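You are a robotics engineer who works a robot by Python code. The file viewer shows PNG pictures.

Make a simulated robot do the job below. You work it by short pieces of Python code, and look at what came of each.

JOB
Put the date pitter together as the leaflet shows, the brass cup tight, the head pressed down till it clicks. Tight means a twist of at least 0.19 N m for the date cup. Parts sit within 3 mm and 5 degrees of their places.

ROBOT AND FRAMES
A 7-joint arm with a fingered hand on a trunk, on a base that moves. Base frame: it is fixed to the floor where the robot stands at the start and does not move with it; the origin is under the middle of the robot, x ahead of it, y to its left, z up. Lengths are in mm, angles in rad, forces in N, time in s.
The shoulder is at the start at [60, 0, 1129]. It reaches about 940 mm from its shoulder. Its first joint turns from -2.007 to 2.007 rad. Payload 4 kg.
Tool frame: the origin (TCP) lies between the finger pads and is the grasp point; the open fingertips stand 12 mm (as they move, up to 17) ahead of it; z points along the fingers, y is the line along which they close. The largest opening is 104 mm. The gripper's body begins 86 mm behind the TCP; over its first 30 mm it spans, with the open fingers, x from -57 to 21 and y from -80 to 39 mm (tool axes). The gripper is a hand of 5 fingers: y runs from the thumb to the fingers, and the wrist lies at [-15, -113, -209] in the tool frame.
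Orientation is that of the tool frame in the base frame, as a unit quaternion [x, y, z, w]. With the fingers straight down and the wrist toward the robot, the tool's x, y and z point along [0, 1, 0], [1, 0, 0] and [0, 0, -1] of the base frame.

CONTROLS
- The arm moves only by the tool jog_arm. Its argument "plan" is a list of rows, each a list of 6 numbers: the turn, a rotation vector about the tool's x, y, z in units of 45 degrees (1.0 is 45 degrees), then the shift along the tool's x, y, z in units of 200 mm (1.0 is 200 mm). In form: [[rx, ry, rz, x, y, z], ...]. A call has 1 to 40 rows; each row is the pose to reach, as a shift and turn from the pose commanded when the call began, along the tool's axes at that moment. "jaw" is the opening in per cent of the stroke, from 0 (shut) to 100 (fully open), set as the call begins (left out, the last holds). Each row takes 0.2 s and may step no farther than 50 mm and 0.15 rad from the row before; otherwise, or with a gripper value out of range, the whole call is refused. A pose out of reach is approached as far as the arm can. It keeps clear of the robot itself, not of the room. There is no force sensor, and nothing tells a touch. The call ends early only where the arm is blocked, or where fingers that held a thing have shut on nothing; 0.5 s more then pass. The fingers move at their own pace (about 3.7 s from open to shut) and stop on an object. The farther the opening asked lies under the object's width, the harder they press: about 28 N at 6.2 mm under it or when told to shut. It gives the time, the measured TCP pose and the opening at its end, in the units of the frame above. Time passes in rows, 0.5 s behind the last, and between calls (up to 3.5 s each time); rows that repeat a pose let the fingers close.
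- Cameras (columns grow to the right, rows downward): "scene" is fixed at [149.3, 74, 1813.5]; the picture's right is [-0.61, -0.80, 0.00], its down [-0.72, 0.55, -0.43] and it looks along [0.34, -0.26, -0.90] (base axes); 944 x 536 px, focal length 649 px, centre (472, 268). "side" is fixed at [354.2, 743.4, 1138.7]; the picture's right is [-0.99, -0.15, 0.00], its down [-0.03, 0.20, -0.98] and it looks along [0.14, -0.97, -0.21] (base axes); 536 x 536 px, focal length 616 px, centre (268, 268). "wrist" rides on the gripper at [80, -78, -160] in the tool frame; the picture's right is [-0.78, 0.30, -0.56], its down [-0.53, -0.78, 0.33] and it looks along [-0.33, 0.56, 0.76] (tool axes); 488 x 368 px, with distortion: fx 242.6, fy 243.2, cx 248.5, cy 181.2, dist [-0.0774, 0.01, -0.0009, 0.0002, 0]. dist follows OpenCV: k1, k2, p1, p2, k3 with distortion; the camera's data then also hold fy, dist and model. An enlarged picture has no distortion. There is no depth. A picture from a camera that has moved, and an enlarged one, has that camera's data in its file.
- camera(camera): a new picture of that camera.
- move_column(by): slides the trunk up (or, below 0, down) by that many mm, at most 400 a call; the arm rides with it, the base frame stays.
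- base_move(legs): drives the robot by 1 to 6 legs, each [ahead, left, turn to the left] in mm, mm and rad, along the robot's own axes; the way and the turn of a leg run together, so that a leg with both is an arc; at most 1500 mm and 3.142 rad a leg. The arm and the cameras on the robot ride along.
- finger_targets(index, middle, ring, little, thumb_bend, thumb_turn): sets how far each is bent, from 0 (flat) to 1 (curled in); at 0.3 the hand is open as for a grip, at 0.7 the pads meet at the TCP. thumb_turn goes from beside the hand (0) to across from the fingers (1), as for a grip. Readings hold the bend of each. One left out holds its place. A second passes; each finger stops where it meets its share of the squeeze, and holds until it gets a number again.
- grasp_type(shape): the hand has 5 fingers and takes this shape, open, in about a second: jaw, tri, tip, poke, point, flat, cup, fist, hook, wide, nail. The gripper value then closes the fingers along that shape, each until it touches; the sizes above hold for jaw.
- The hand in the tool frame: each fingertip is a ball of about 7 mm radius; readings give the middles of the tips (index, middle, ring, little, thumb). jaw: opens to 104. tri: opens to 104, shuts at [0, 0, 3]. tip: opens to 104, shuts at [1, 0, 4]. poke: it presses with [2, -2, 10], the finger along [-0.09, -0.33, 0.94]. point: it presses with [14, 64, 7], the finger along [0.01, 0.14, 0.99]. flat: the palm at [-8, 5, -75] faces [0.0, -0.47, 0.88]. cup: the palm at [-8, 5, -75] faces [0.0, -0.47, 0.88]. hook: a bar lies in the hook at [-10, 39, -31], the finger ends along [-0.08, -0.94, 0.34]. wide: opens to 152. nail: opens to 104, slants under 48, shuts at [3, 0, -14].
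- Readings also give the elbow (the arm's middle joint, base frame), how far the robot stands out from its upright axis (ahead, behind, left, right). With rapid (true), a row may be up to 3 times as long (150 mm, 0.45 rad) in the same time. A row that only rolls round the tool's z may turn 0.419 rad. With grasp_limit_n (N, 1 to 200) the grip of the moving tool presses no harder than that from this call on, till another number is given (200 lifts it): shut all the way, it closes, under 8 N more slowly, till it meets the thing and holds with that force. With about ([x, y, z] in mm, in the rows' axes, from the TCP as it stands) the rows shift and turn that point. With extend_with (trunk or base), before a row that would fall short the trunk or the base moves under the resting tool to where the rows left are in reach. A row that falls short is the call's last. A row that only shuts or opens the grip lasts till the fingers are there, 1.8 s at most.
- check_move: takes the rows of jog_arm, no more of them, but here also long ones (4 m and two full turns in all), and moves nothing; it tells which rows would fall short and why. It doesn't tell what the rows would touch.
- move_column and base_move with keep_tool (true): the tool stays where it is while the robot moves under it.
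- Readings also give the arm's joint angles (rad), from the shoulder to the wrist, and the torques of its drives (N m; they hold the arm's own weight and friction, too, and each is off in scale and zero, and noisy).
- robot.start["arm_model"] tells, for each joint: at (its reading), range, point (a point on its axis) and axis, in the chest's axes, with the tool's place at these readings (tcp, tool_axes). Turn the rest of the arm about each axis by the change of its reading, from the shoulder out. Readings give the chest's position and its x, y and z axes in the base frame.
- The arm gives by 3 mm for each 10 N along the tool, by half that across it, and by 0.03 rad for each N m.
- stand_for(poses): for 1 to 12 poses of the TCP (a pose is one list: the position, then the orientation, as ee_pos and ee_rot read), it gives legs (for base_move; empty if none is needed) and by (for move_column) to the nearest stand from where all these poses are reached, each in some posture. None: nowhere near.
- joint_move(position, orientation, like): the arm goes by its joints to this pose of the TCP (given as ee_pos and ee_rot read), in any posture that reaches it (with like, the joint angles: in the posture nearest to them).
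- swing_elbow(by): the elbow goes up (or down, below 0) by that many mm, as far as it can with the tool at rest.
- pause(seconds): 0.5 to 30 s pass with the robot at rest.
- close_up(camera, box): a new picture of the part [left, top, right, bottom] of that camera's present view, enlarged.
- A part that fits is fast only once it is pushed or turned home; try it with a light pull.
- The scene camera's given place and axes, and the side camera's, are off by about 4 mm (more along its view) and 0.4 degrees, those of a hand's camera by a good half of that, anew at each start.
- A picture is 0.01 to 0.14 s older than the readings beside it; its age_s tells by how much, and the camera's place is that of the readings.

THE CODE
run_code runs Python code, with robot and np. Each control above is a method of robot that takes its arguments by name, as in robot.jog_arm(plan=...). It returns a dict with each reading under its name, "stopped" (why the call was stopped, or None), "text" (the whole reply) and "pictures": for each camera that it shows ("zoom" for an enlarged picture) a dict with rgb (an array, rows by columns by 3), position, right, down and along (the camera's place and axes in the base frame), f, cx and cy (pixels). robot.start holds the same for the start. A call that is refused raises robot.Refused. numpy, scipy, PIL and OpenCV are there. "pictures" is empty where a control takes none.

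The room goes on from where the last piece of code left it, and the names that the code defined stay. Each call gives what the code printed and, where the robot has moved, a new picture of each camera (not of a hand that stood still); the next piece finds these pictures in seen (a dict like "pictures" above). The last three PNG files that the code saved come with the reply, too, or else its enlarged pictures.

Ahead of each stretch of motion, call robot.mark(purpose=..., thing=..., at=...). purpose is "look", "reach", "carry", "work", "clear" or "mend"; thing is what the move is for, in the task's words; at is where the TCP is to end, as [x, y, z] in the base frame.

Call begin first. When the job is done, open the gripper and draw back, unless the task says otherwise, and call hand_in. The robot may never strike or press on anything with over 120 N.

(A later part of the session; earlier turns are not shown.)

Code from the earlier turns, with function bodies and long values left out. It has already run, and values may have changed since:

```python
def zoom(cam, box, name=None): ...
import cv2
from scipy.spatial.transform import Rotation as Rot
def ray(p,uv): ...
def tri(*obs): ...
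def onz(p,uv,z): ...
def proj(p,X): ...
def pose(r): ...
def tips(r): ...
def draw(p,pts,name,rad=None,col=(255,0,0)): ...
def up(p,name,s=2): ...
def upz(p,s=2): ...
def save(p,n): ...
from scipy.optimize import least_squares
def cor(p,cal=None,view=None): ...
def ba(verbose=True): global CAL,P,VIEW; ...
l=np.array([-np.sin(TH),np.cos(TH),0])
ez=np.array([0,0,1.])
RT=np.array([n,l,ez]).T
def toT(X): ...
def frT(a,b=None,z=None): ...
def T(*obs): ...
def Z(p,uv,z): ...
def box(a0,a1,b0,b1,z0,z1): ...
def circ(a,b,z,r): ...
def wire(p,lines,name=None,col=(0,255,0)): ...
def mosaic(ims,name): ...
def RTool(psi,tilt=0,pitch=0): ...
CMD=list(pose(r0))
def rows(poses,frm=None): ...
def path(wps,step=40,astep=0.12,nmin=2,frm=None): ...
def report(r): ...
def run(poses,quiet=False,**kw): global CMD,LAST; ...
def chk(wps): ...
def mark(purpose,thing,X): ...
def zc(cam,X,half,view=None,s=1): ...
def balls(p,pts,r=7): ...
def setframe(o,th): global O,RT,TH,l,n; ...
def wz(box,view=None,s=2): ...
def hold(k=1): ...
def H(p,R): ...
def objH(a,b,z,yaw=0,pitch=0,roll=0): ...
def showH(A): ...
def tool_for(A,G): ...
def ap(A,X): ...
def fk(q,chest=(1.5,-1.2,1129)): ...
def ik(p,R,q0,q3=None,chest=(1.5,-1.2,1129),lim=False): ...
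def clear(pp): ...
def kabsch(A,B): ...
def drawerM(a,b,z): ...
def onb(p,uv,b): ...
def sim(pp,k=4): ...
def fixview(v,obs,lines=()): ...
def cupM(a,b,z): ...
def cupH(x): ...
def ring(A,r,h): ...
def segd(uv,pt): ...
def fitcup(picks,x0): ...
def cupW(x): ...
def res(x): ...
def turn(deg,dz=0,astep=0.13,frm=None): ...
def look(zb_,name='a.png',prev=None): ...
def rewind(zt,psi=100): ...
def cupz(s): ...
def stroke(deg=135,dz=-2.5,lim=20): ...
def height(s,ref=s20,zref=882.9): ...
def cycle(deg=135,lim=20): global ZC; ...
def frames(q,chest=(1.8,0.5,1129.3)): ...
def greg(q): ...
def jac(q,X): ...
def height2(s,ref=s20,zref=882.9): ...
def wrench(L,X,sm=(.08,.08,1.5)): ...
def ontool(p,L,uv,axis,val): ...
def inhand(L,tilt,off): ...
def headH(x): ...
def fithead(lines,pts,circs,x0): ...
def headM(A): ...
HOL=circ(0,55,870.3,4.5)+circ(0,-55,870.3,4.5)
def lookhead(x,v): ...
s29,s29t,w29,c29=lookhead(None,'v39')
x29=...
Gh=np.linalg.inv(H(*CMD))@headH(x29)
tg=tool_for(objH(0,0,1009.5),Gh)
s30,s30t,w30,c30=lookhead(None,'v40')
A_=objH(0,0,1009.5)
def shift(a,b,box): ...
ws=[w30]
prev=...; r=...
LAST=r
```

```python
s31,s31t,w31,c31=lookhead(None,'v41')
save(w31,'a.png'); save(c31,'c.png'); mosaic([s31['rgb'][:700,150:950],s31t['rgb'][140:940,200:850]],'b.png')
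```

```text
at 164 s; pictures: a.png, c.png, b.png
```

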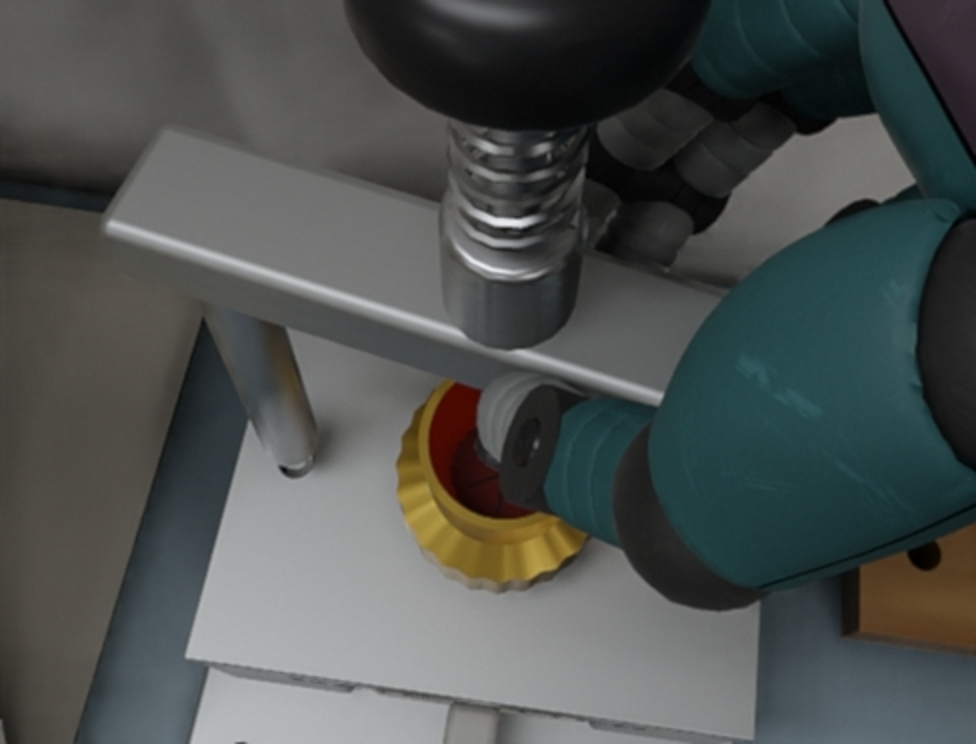

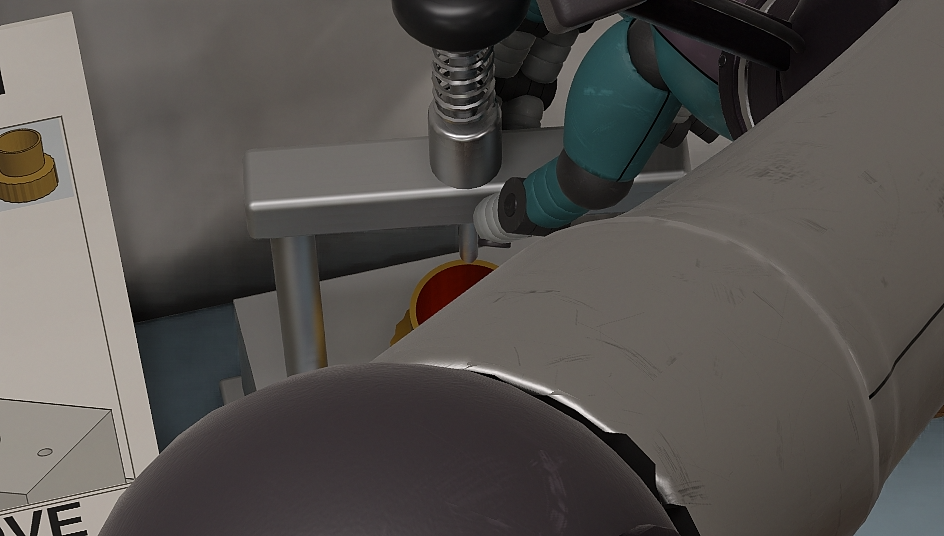

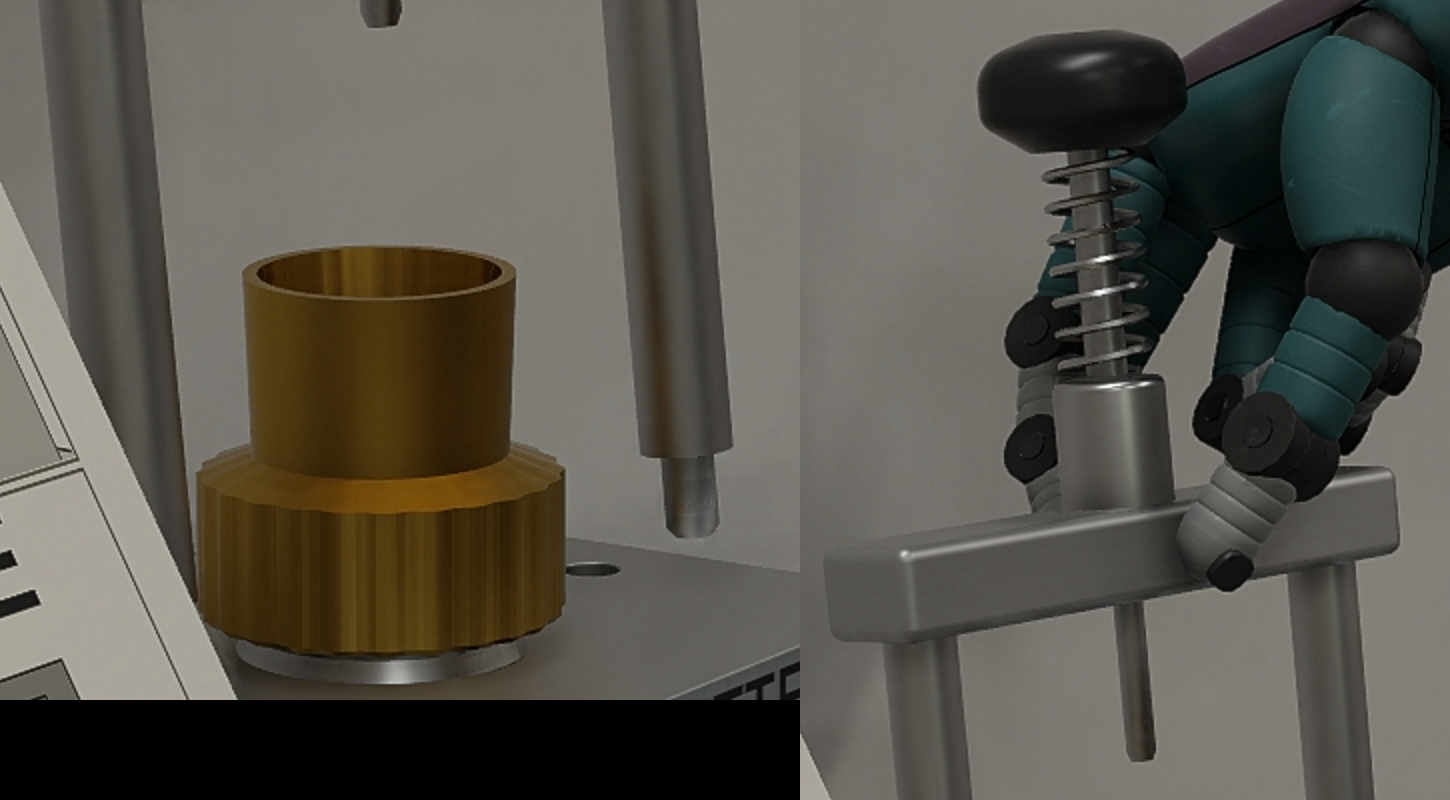

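```python
fixview('v41',[(w31,(186,658),P['base top front L']),(w31,(753,739),P['base top front R'])])
x31=fithead([(s31,55,[(245.5,50),(263,250)]),(s31,-55,[(803.5,50),(832,400)]),(s31t,0,[(514.5,590)]),(s31t,55,[(326,840)]),(s31t,-55,[(732.5,840)]),(w31,55,[(255,350)]),(c31,55,[(299,300)]),(c31,0,[(461,0),(468,255)])],
[(s31,(0,-55,-122.0),(836,449)),(s31,(0,0,-49.8),(531,25)),(s31t,(0,0,79.2),(482,232))],
[(w31,55,-122,7,[(292,464),(319,440),(264,445)]),(w31,0,0,10.8,[(510,349),(459,328),(565,325)]),(c31,0,0,10.8,[(466,188),(435,173),(498,173)])],[0,0,1010,-10,0,0])
Gh=np.linalg.inv(H(*CMD))@headH(x31)
tg=tool_for(objH(0,0,1008.0),Gh)
mark('mend','head',tg[0])
r=run(path([tool_for(objH(0,0,1010),Gh),tg],step=3,astep=0.05))
s32,s32t,w32,c32=lookhead(None,'v42')
print(shift(w31,w32,(95,115,260,270)),shift(w31,w32,(420,100,600,300)))
A_=objH(0,0,1008)
save(w32,'a.png'); wire(c32,headM(A_),'c.png')
mosaic([wire(s32,headM(A_)+HOL)[:700,230:820],wire(s32t,headM(A_))[140:940,270:800]],'b.png')
```

```text
v41 [0.01, 0.06, -0.02] [ 0.6 -0.4 -0.5] [-0.1 -0.   0.1  0. ]
head [2.58, 1.86, 1010.97, -10.1, 4.81, -1.69] res [ 0.3  0.1  0.1  0.   0.1  0.3  0.1 -0.4 -0.2 -0.2 -0.4 -0.   0.   0.1 -0.1 -0.  -0.6 -0.4 -0.1 -0.2 -0.1 -0.   0.1 -0.3 -0.2 -0.1] 
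pins [[0.38, 54.09, 876.38], [-18.63, -54.21, 879.61]]
t 165.9 stopped None | T [   1.1  -10.8 1000.6] err [-0.5  0.  -0.1] rot err(mrad,T) [-4.4 -1.5 -6.1] | grip 18.1
  q [0.269, 0.787, -0.74, 1.667, 1.627, 1.059, -1.21] tau [1.17, -16.52, -3.13, -6.98, 1.27, 0.4, 0.04] elbowT [-308.4   76.3 1380.1] chest [1.7, -1.0, 1129.9]
  tips [[9.0, 15.0, 4.1], [-8.0, 15.2, 3.1], [-25.0, -4.3, -66.5], [-38.1, -5.0, -71.3], [-0.1, -19.1, 3.6]] bend [0.64, 0.64, 1.0, 1.0, 0.62, 1.0]
(-6, 19, 0.86) (-8, 14, 0.79)
at 166 s; pictures: scene, wrist, side, a.png, c.png, b.png
```

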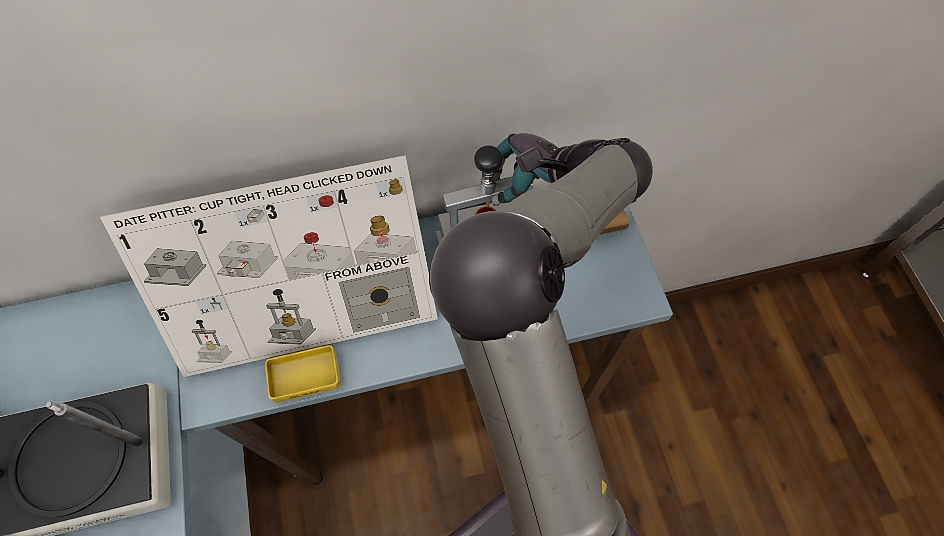

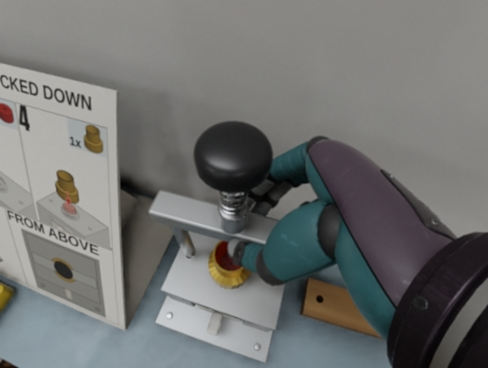

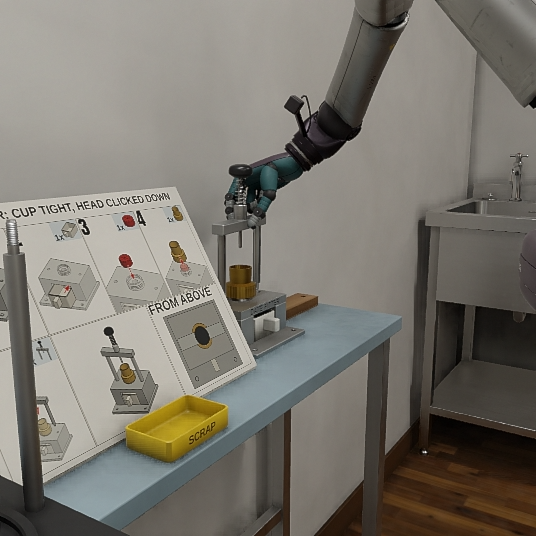

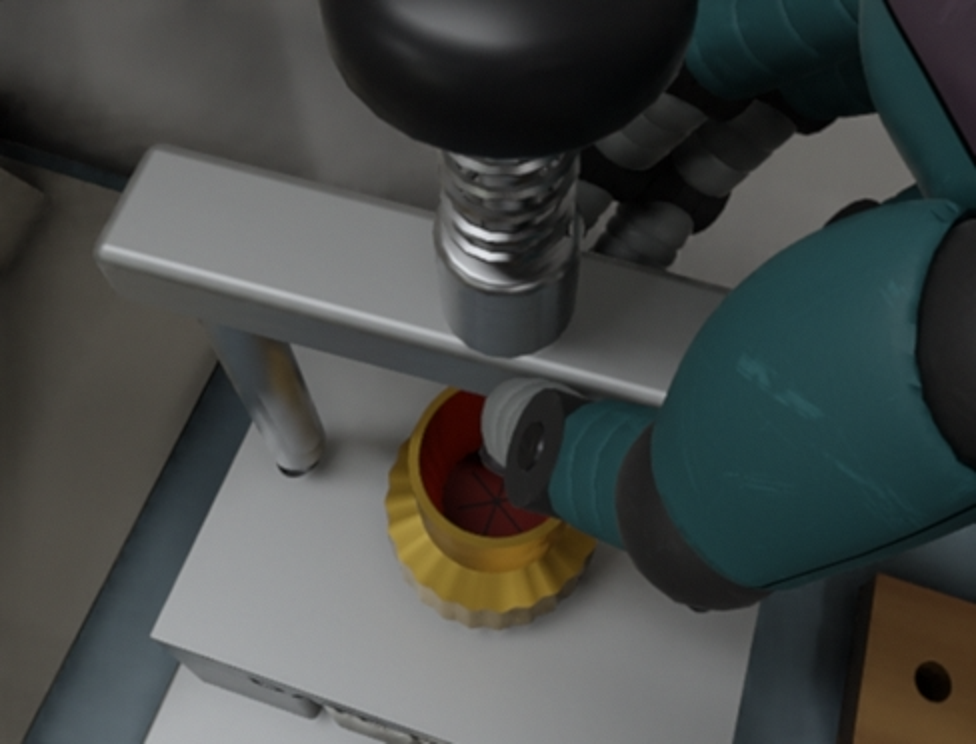

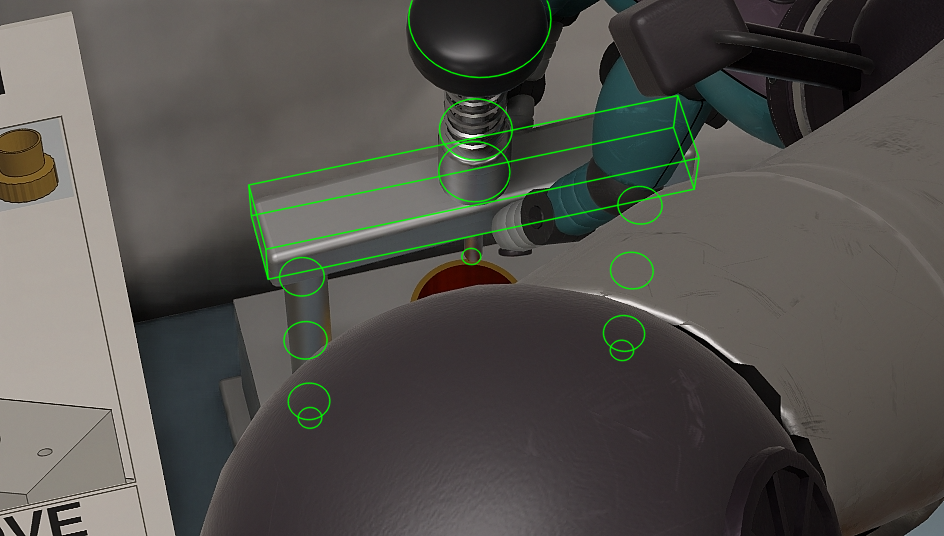

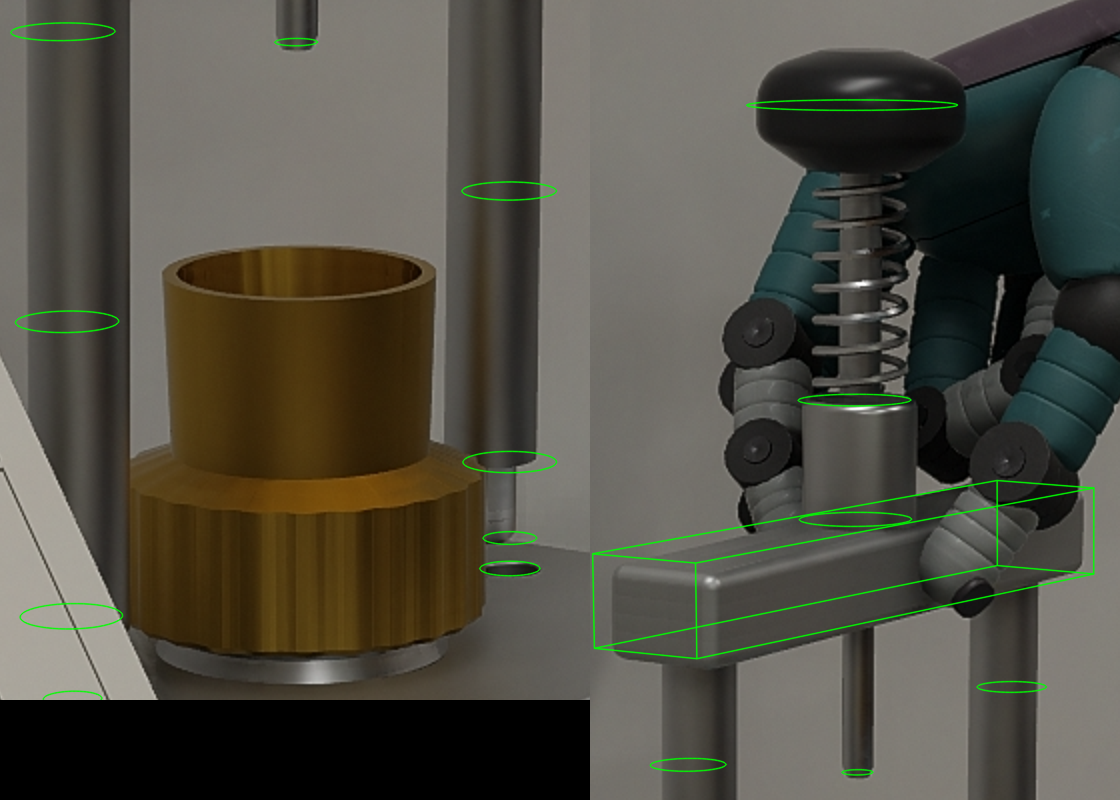

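```python
from scipy.ndimage import map_coordinates
def sil(q,A,b,z,r_,sg):
    c=ap(A,(0,b,z));d=c-q['position'];ax_=A[:3,2];dp=d-ax_*(d@ax_);D=np.linalg.norm(dp);dp/=D;u=np.cross(dp,ax_)
    return c+r_*(sg*u*np.sqrt(1-(r_/D)**2)-dp*r_/D)
def feats(s,st,w,c):
    Fe=[]
    def cyl(p,b,zs,r_):
        for z in zs:
            for sg in(-1,1): Fe.append((p,(lambda q,A,b=b,z=z,r_=r_,sg=sg:(sil(q,A,b,z,r_,sg),A[:3,2]))))
    def edge(p,a,z,bs):
        for b in bs: Fe.append((p,(lambda q,A,b=b:(ap(A,(a,b,z)),A[:3,1]))))
    def arc(p,b,z,r_,angs):
        for t in np.radians(angs): Fe.append((p,(lambda q,A,t=t:(ap(A,(r_*np.cos(t),b+r_*np.sin(t),z)),A[:3,:3]@[-np.sin(t),np.cos(t),0]))))
    cyl(s,55,range(-42,-70,-7),7);cyl(s,-55,range(-58,-110,-10),7)
    cyl(st,55,range(-24,-45,-7),7);cyl(st,-55,range(-26,-55,-8),7);cyl(st,0,(-28,-36,-44),3)
    cyl(w,55,(-85,-95,-105,-115),7);cyl(c,55,(-52,-60,-68,-74),7);cyl(c,0,(5,10,15),10.8)
    arc(w,0,0,10.8,(150,165,180,195,210));arc(c,0,0,10.8,(150,165,180,195))
    arc(s,-55,-122,7,(110,125,140,155,170))
    arc(st,0,79.2,20,(35,215));arc(c,0,79.2,20.3,(75,))
    return Fe
def autofit(pics,x0,verbose=True):
    Fe=feats(*pics);Q={id(p):cor(p) for p in pics};IM={id(p):cv2.GaussianBlur(p['rgb'].astype(np.float32),(0,0),1.0) for p in pics};x=np.array(x0,float)
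    for rng in(2.0,1.2,0.7,0.6):
        A=headH(x);ms=[]
        for p,f in Fe:
            q=Q[id(p)];X,t=f(q,A);uv=proj(q,X);tv=proj(q,X+t)-uv
            if np.linalg.norm(tv)<.5*q['f']/np.linalg.norm(X-q['position'])*.3: tv=np.array([0,1.])
            tv/=np.linalg.norm(tv);nv=np.array([-tv[1],tv[0]]);sc=q['f']/np.linalg.norm(X-q['position'])
            k=np.arange(-rng*sc-1,rng*sc+1,.25);pts=uv-.5+k[:,None,None]*nv+np.arange(-3,4)[None,:,None]*tv
            im=IM[id(p)]
            if pts.min()<1 or pts[...,0].max()>im.shape[1]-2 or pts[...,1].max()>im.shape[0]-2: continue
            pr=np.stack([map_coordinates(im[...,ch],[pts[...,1],pts[...,0]],order=1).mean(1) for ch in range(3)],1)
            g=np.linalg.norm(pr[8:]-pr[:-8],axis=1);i=np.argmax(g)
            if g[i]>5 and 0<i<len(g)-1: ms.append((q,f,uv+k[i+4]*nv,nv,sc))
        res=lambda x:[(proj(q,f(q,headH(x))[0])-m)@nv/sc for q,f,m,nv,sc in ms]
        s=least_squares(res,x,loss='cauchy',f_scale=.25);x=s.x
    if verbose: print('head',x.round(2).tolist(),'n',len(ms),'/',len(Fe),'med',np.median(np.abs(s.fun)).round(2),'pin offs',(toT(ap(headH(x),[(0,55,-135),(0,-55,-135)]))-[[0,55,870.3],[0,-55,870.3]]).round(2).tolist())
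    return x
fixview('v42',[(w32,(151,636),P['base top front L'])])
x32=autofit((s32,s32t,w32,c32),[-0.8,-.3,1007.2,2.6,-1.2,-.6])
for i in range(3):
    r=robot.pause(seconds=0.7);LAST=r
    pics=lookhead(None,'v42'); print(r['time'],pics[2]['position']-w32['position']); xp=x32; x32=autofit(pics,x32)
    if np.abs(x32-xp)[3:].max()<0.12: break
def showfit(pics,x):
    A_=headH(x)
    mosaic([wire(pics[2],headM(A_)+HOL)[80:680,60:760],wire(pics[3],headM(A_)+HOL)[:,220:720]],'a.png')
    mosaic([wire(pics[0],headM(A_)+HOL)[:700,230:820],wire(pics[1],headM(A_))[140:940,270:800]],'b.png')
showfit(pics,x32)
```

```text
v42 [0.09, -0.02, 0.04] [-0.3 -0.8  0.3] [-0. -0.]
head [-0.93, 0.08, 1007.62, 2.45, -1.5, -1.0] n 73 / 79 med 0.08 pin offs [[0.38, -2.19, 1.43], [5.03, -2.08, 3.35]]
166.6 [ 0.  -0.1  0. ]
head [-1.25, 0.14, 1006.53, 2.24, -1.42, -0.94] n 75 / 79 med 0.06 pin offs [[0.07, -2.0, 0.39], [4.31, -1.9, 2.2]]
167.3 [ 0.  -0.1  0. ]
head [-1.14, 0.18, 1006.54, 2.24, -1.32, -0.97] n 75 / 79 med 0.06 pin offs [[-0.08, -2.04, 0.36], [4.18, -1.94, 2.23]]
at 167 s; pictures: scene, wrist, side, a.png, b.png
```

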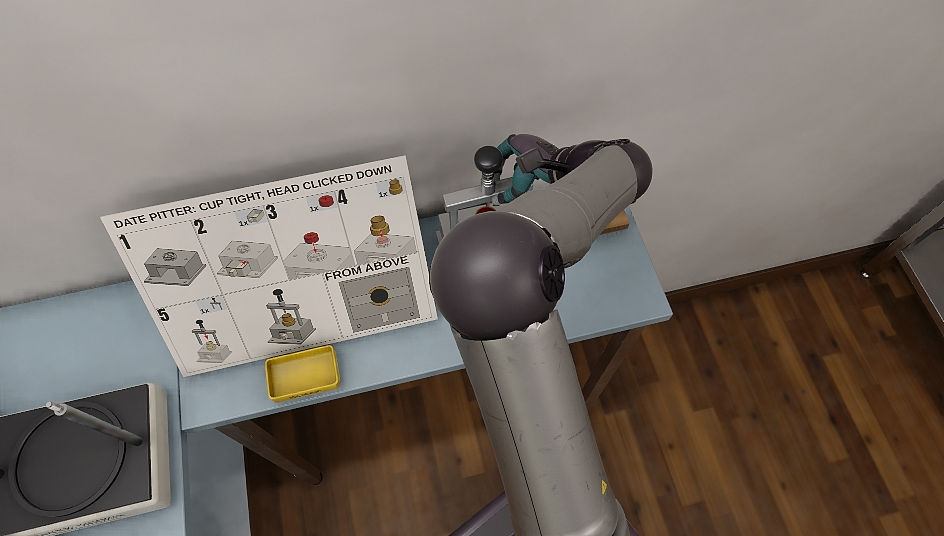

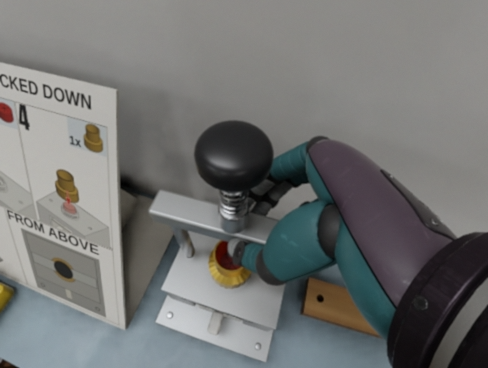

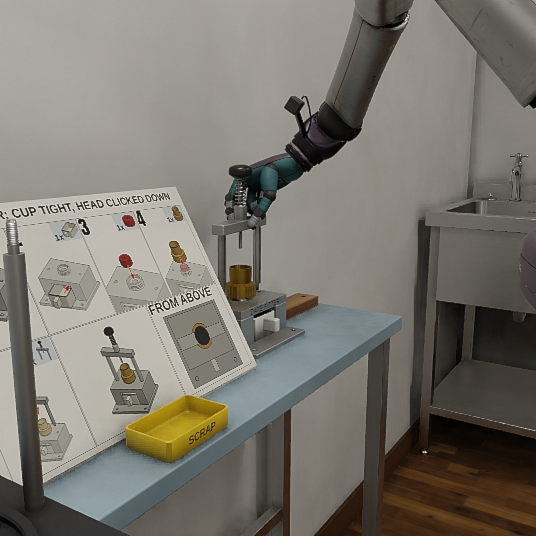

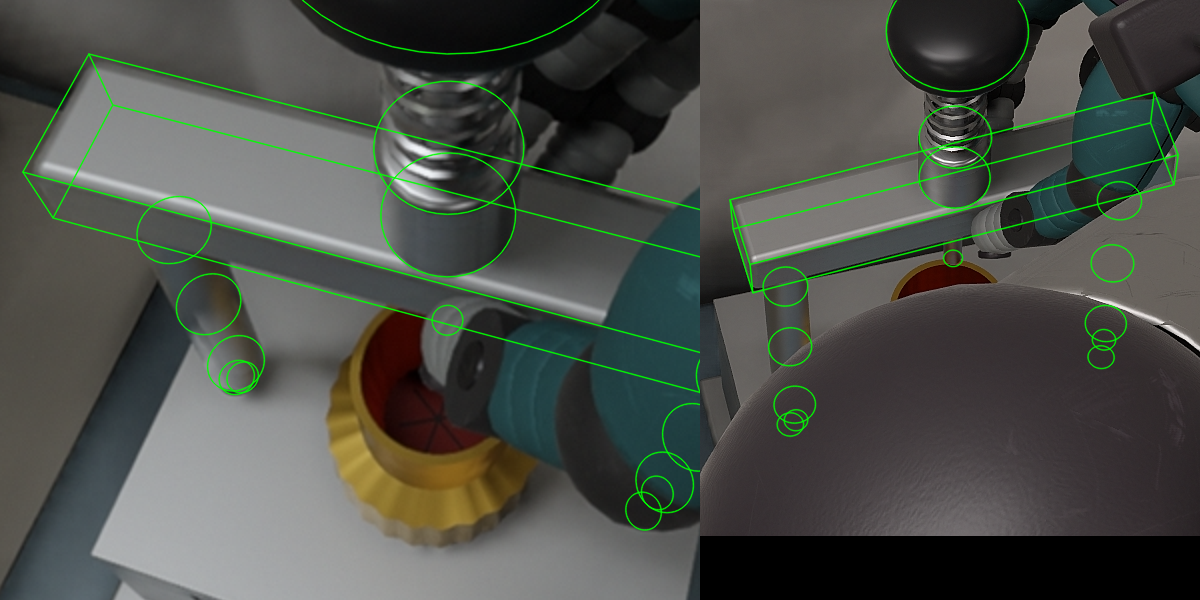

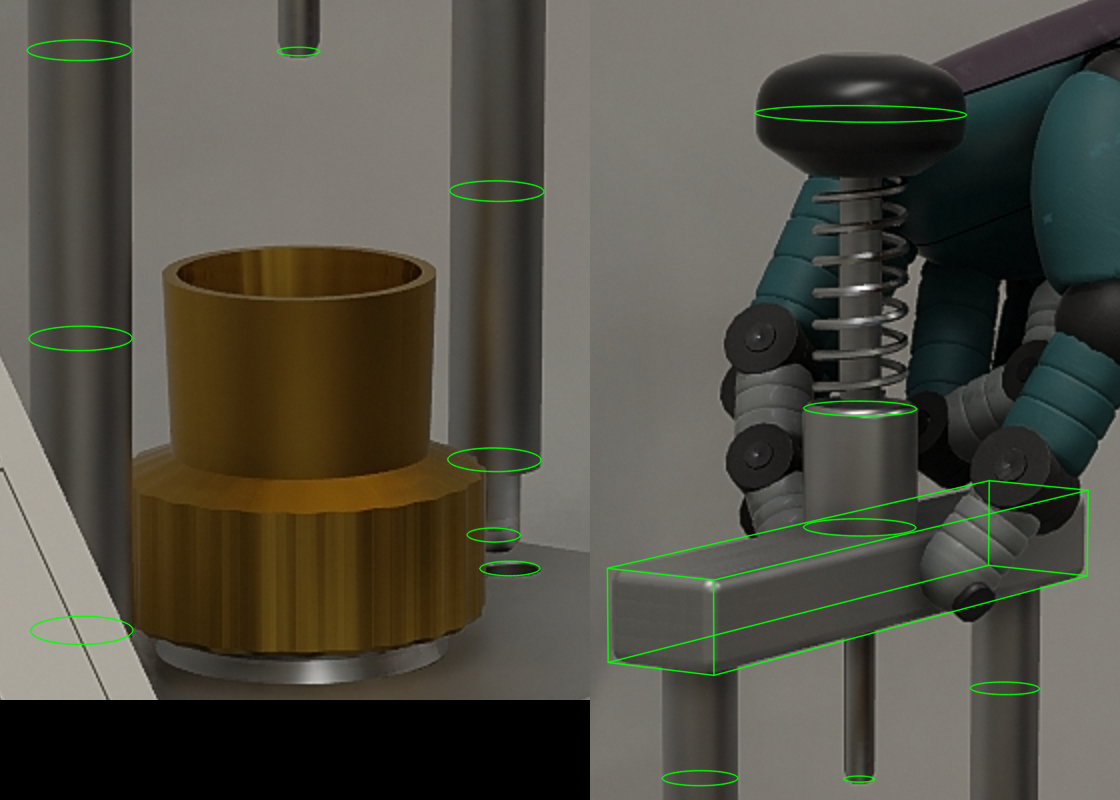

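```python
Gh=np.linalg.inv(H(*CMD))@headH(x32)
xt=x32*0.12; xt[2]=1006.8
tg=tool_for(headH(xt),Gh)
mark('carry','head',tg[0]-ez*15)
r=run(path([tg],step=2,astep=0.018))
pics=lookhead(None,'v43'); x33=autofit(pics,[0,0,1006.8,0,0,0]); showfit(pics,x33); save(pics[2],'c.png')
```

```text
t 168.2 stopped None | T [   1.4  -10.7 1000.7] err [-0.7  0.2 -0. ] rot err(mrad,T) [-5.  -0.4 -0.8] | grip 18.5
  q [0.264, 0.785, -0.744, 1.669, 1.62, 1.049, -1.168] tau [0.96, -17.24, -3.48, -7.06, 1.28, 0.38, 0.07] elbowT [-308.2   78.5 1378.6] chest [1.7, -1.0, 1129.9]
  tips [[9.0, 15.0, 4.1], [-8.0, 15.2, 3.1], [-25.0, -4.3, -66.5], [-38.1, -5.0, -71.3], [1.0, -18.6, 3.2]] bend [0.64, 0.64, 1.0, 1.0, 0.61, 1.0]
head [0.27, 0.16, 1007.4, -0.09, 1.12, -0.07] n 76 / 79 med 0.07 pin offs [[-2.27, -0.0, 2.06], [-2.44, -0.0, 2.2]]
at 168 s; pictures: scene, wrist, side, a.png, b.png, c.png
```

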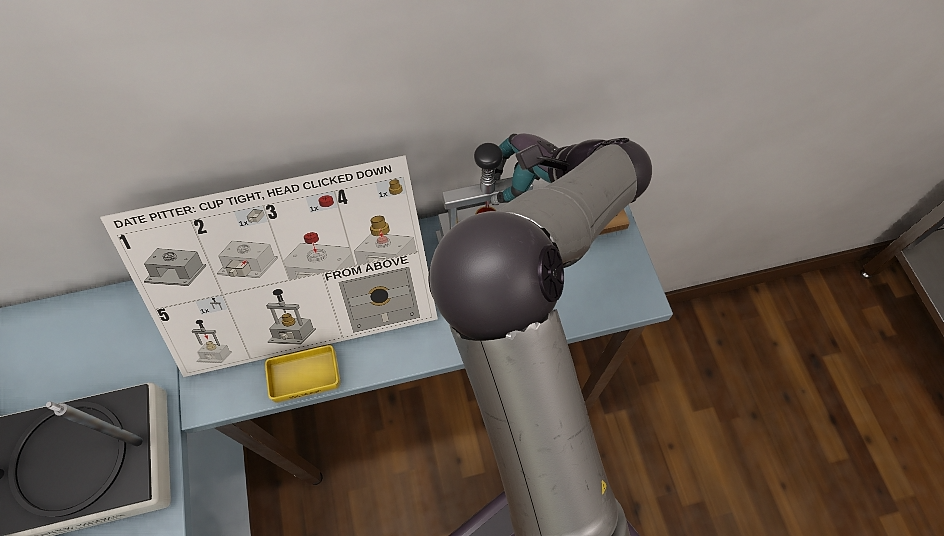

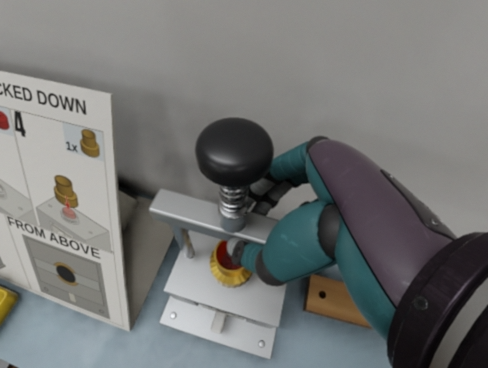

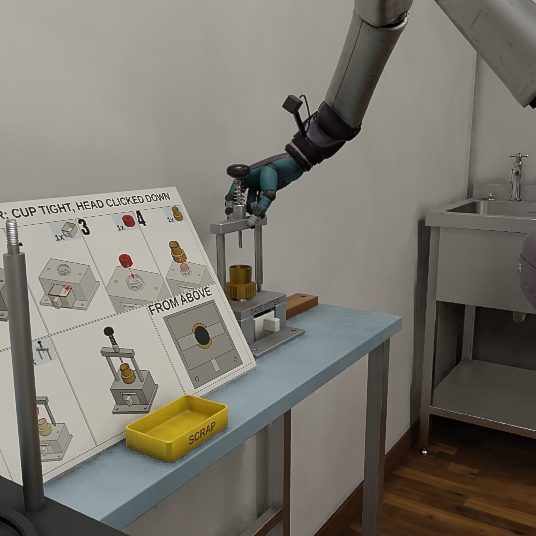

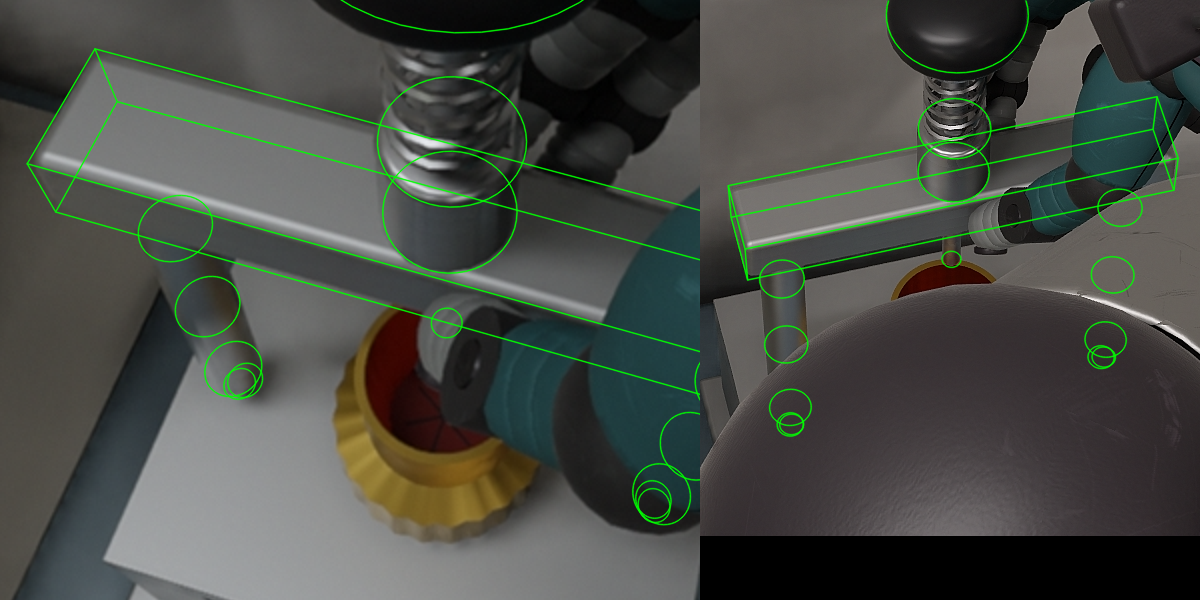

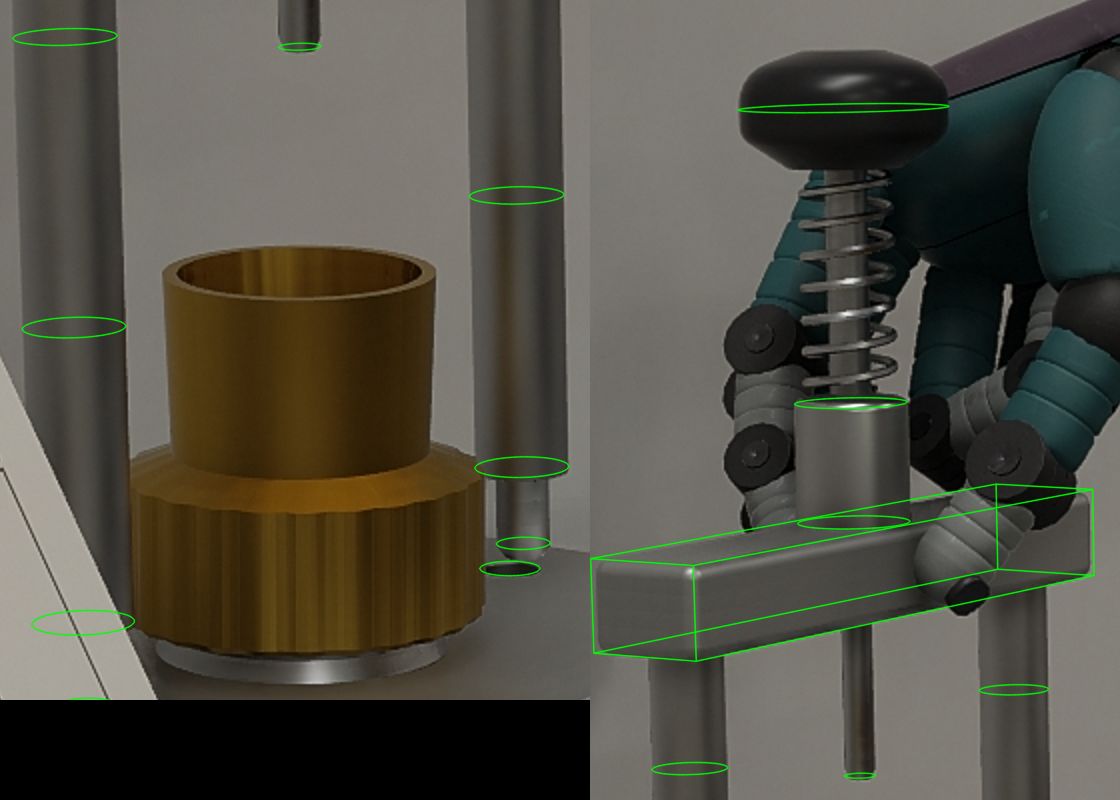

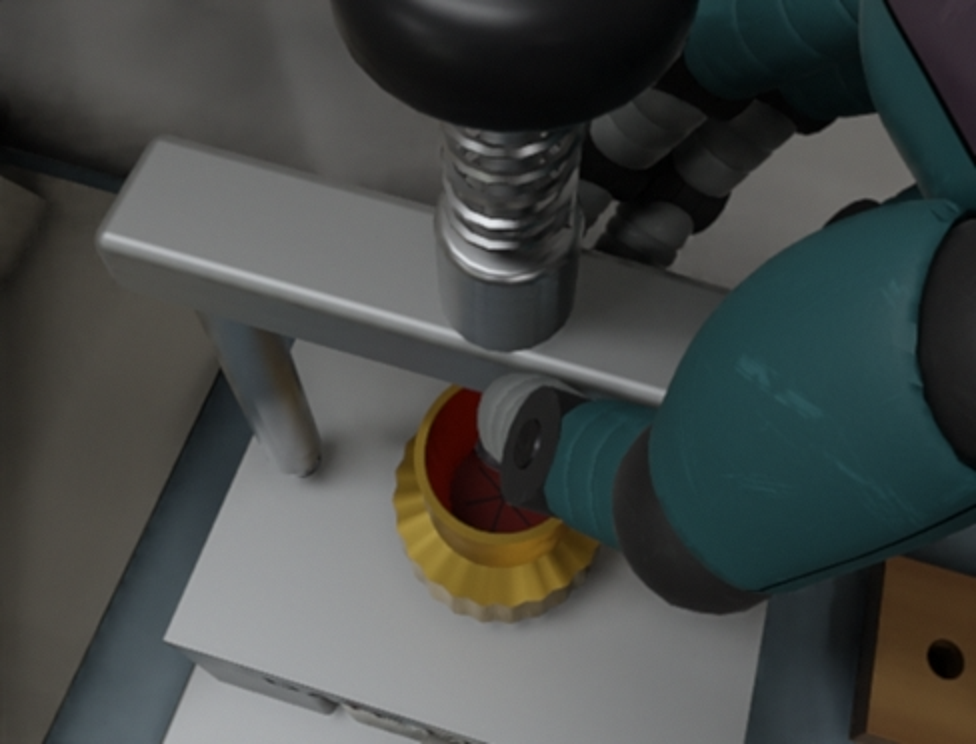

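```python
p0,R0=CMD
r=run([(p0+RT@np.array(d),R0) for d in [(1.2,0,-.3),(2.2,0,-1.0),(2.4,0,-2.2),(2.4,0,-3.8),(2.2,0,-5.5),(1.2,0,-7)]])
print(wrench(r,np.array(r['ee_pos'])))
pics=lookhead(None,'v44'); x34=autofit(pics,[1.3,0.1,1000.4,0,.5,0]); showfit(pics,x34)
```

```text
t 169.7 stopped None | T [  3.3 -11.8 995.5] err [ 0.  -0.9  1.8] rot err(mrad,T) [-6.1 -2.  -1.3] | grip 18.5
  q [0.265, 0.805, -0.744, 1.663, 1.637, 1.051, -1.178] tau [1.19, -14.96, -2.96, -5.43, 0.78, 0.23, -0.04] elbowT [-305.5   80.3 1373.3] chest [1.5, -0.9, 1129.9]
  tips [[9.0, 15.0, 4.1], [-8.0, 15.2, 3.1], [-25.0, -4.3, -66.5], [-38.1, -5.0, -71.3], [1.0, -18.6, 3.2]] bend [0.64, 0.64, 1.0, 1.0, 0.61, 1.0]
([-0.6, -0.4, -1.1], [0.02, -0.02, -0.02], [0.84, 0.59, 0.77, 0.08, 0.08, 0.11])
head [2.04, 0.12, 1002.32, 0.05, 1.15, 0.19] n 76 / 79 med 0.08 pin offs [[-0.71, 0.57, -2.77], [-0.62, 0.57, -3.14]]
at 170 s; pictures: scene, wrist, side, a.png, b.png
```

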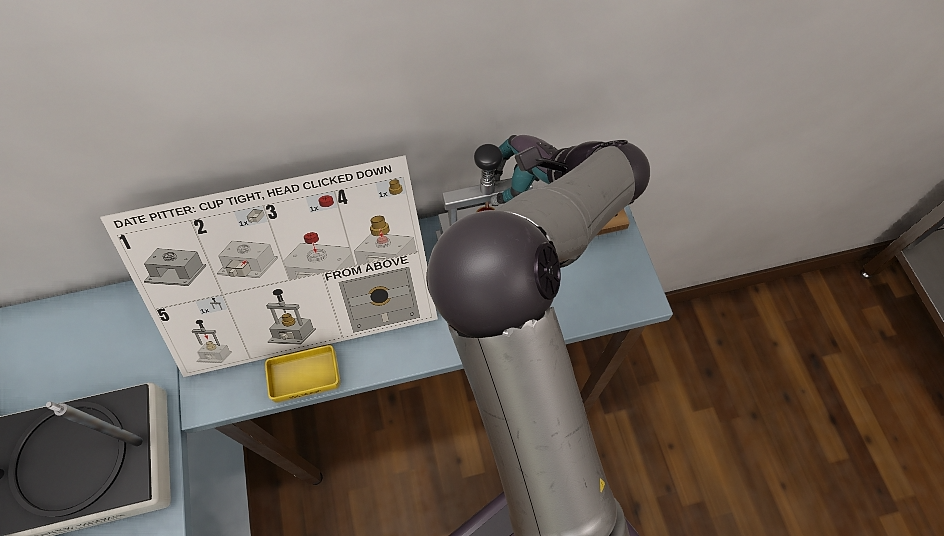

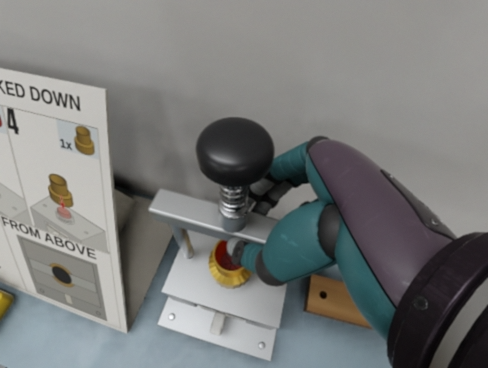

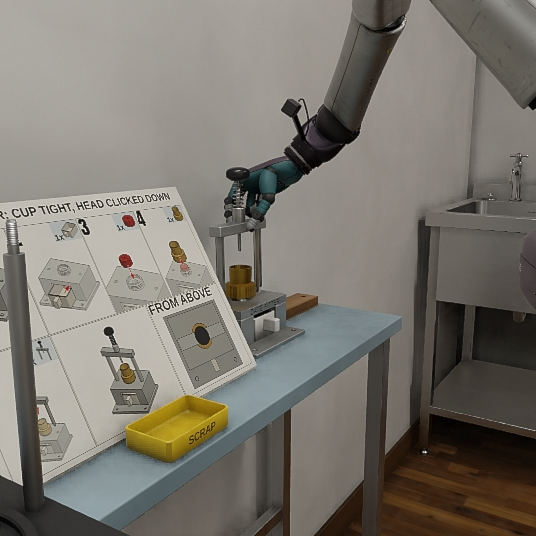

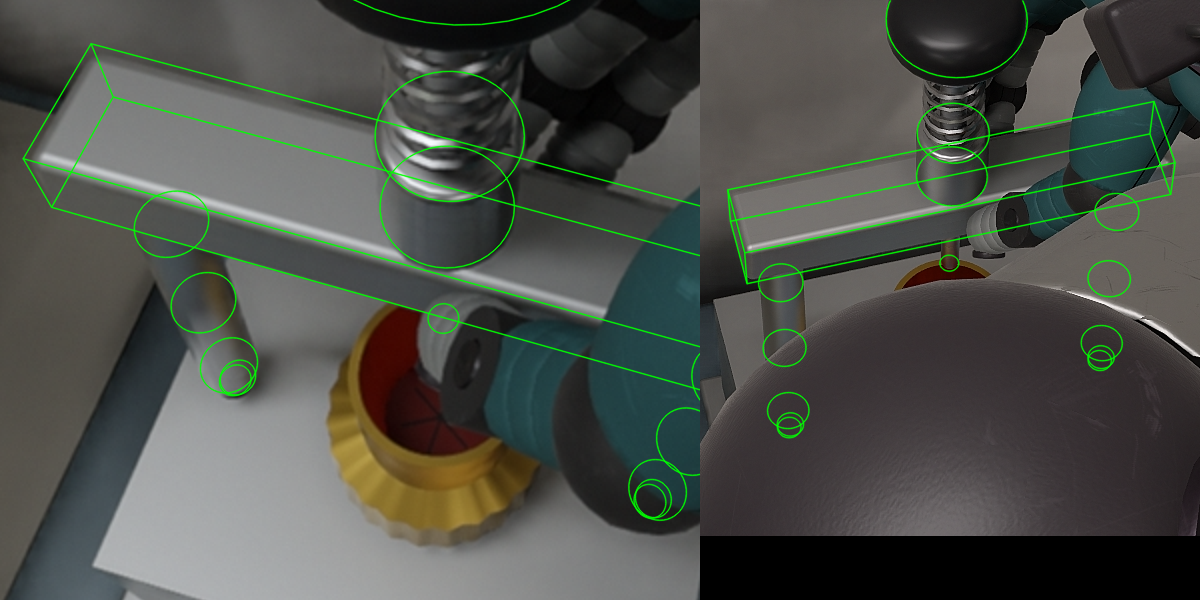

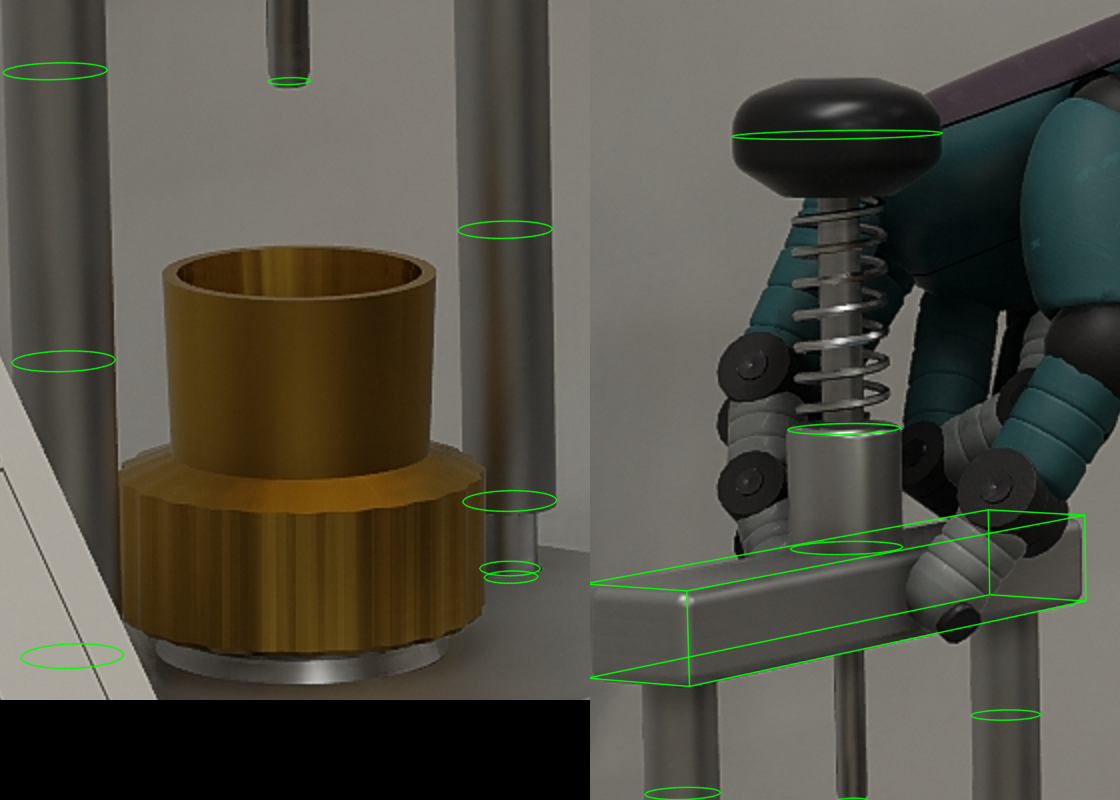

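```python
p0,R0=CMD
Rn=Rot.from_rotvec(l*np.radians(-0.7)).as_matrix()@R0
mark('work','head',p0-ez*12)
r=run(path([(p0+RT@np.array([-1.4,0,-2.5]),Rn),(p0+RT@np.array([-1.4,0,-9.4]),Rn)],step=2.0))
print(wrench(r,np.array(r['ee_pos'])))
pics=lookhead(None,'v45')
zg=1002.3+(toT(r['ee_pos'])[2]-995.5)
x35=autofit(pics,[0.3,0.1,zg,0,.2,0]); showfit(pics,x35)
```

```text
t 171.6 stopped None | T [  1.7 -13.  988.9] err [-0.1 -2.1  4.6] rot err(mrad,T) [ 4.  -4.3 -1.4] | grip 18.5
  q [0.281, 0.815, -0.728, 1.669, 1.665, 1.056, -1.211] tau [1.08, -11.19, -1.84, -3.39, -0.32, -0.56, -0.28] elbowT [-299.5   73.8 1370.3] chest [1.3, -0.6, 1129.5]
  tips [[9.0, 15.0, 4.1], [-8.0, 15.2, 3.1], [-25.0, -4.3, -66.5], [-38.1, -5.0, -71.3], [2.1, -18.3, 2.8]] bend [0.64, 0.64, 1.0, 1.0, 0.61, 1.0]
([-0.1, -0.4, -9.1], [-0.0, -0.01, 0.03], [0.84, 0.59, 0.77, 0.08, 0.08, 0.11])
head [1.22, -0.49, 996.84, 0.02, 0.61, 0.3] n 72 / 79 med 0.06 pin offs [[-0.24, 0.21, -8.16], [-0.21, 0.21, -8.74]]
at 172 s; pictures: scene, wrist, side, a.png, b.png
```

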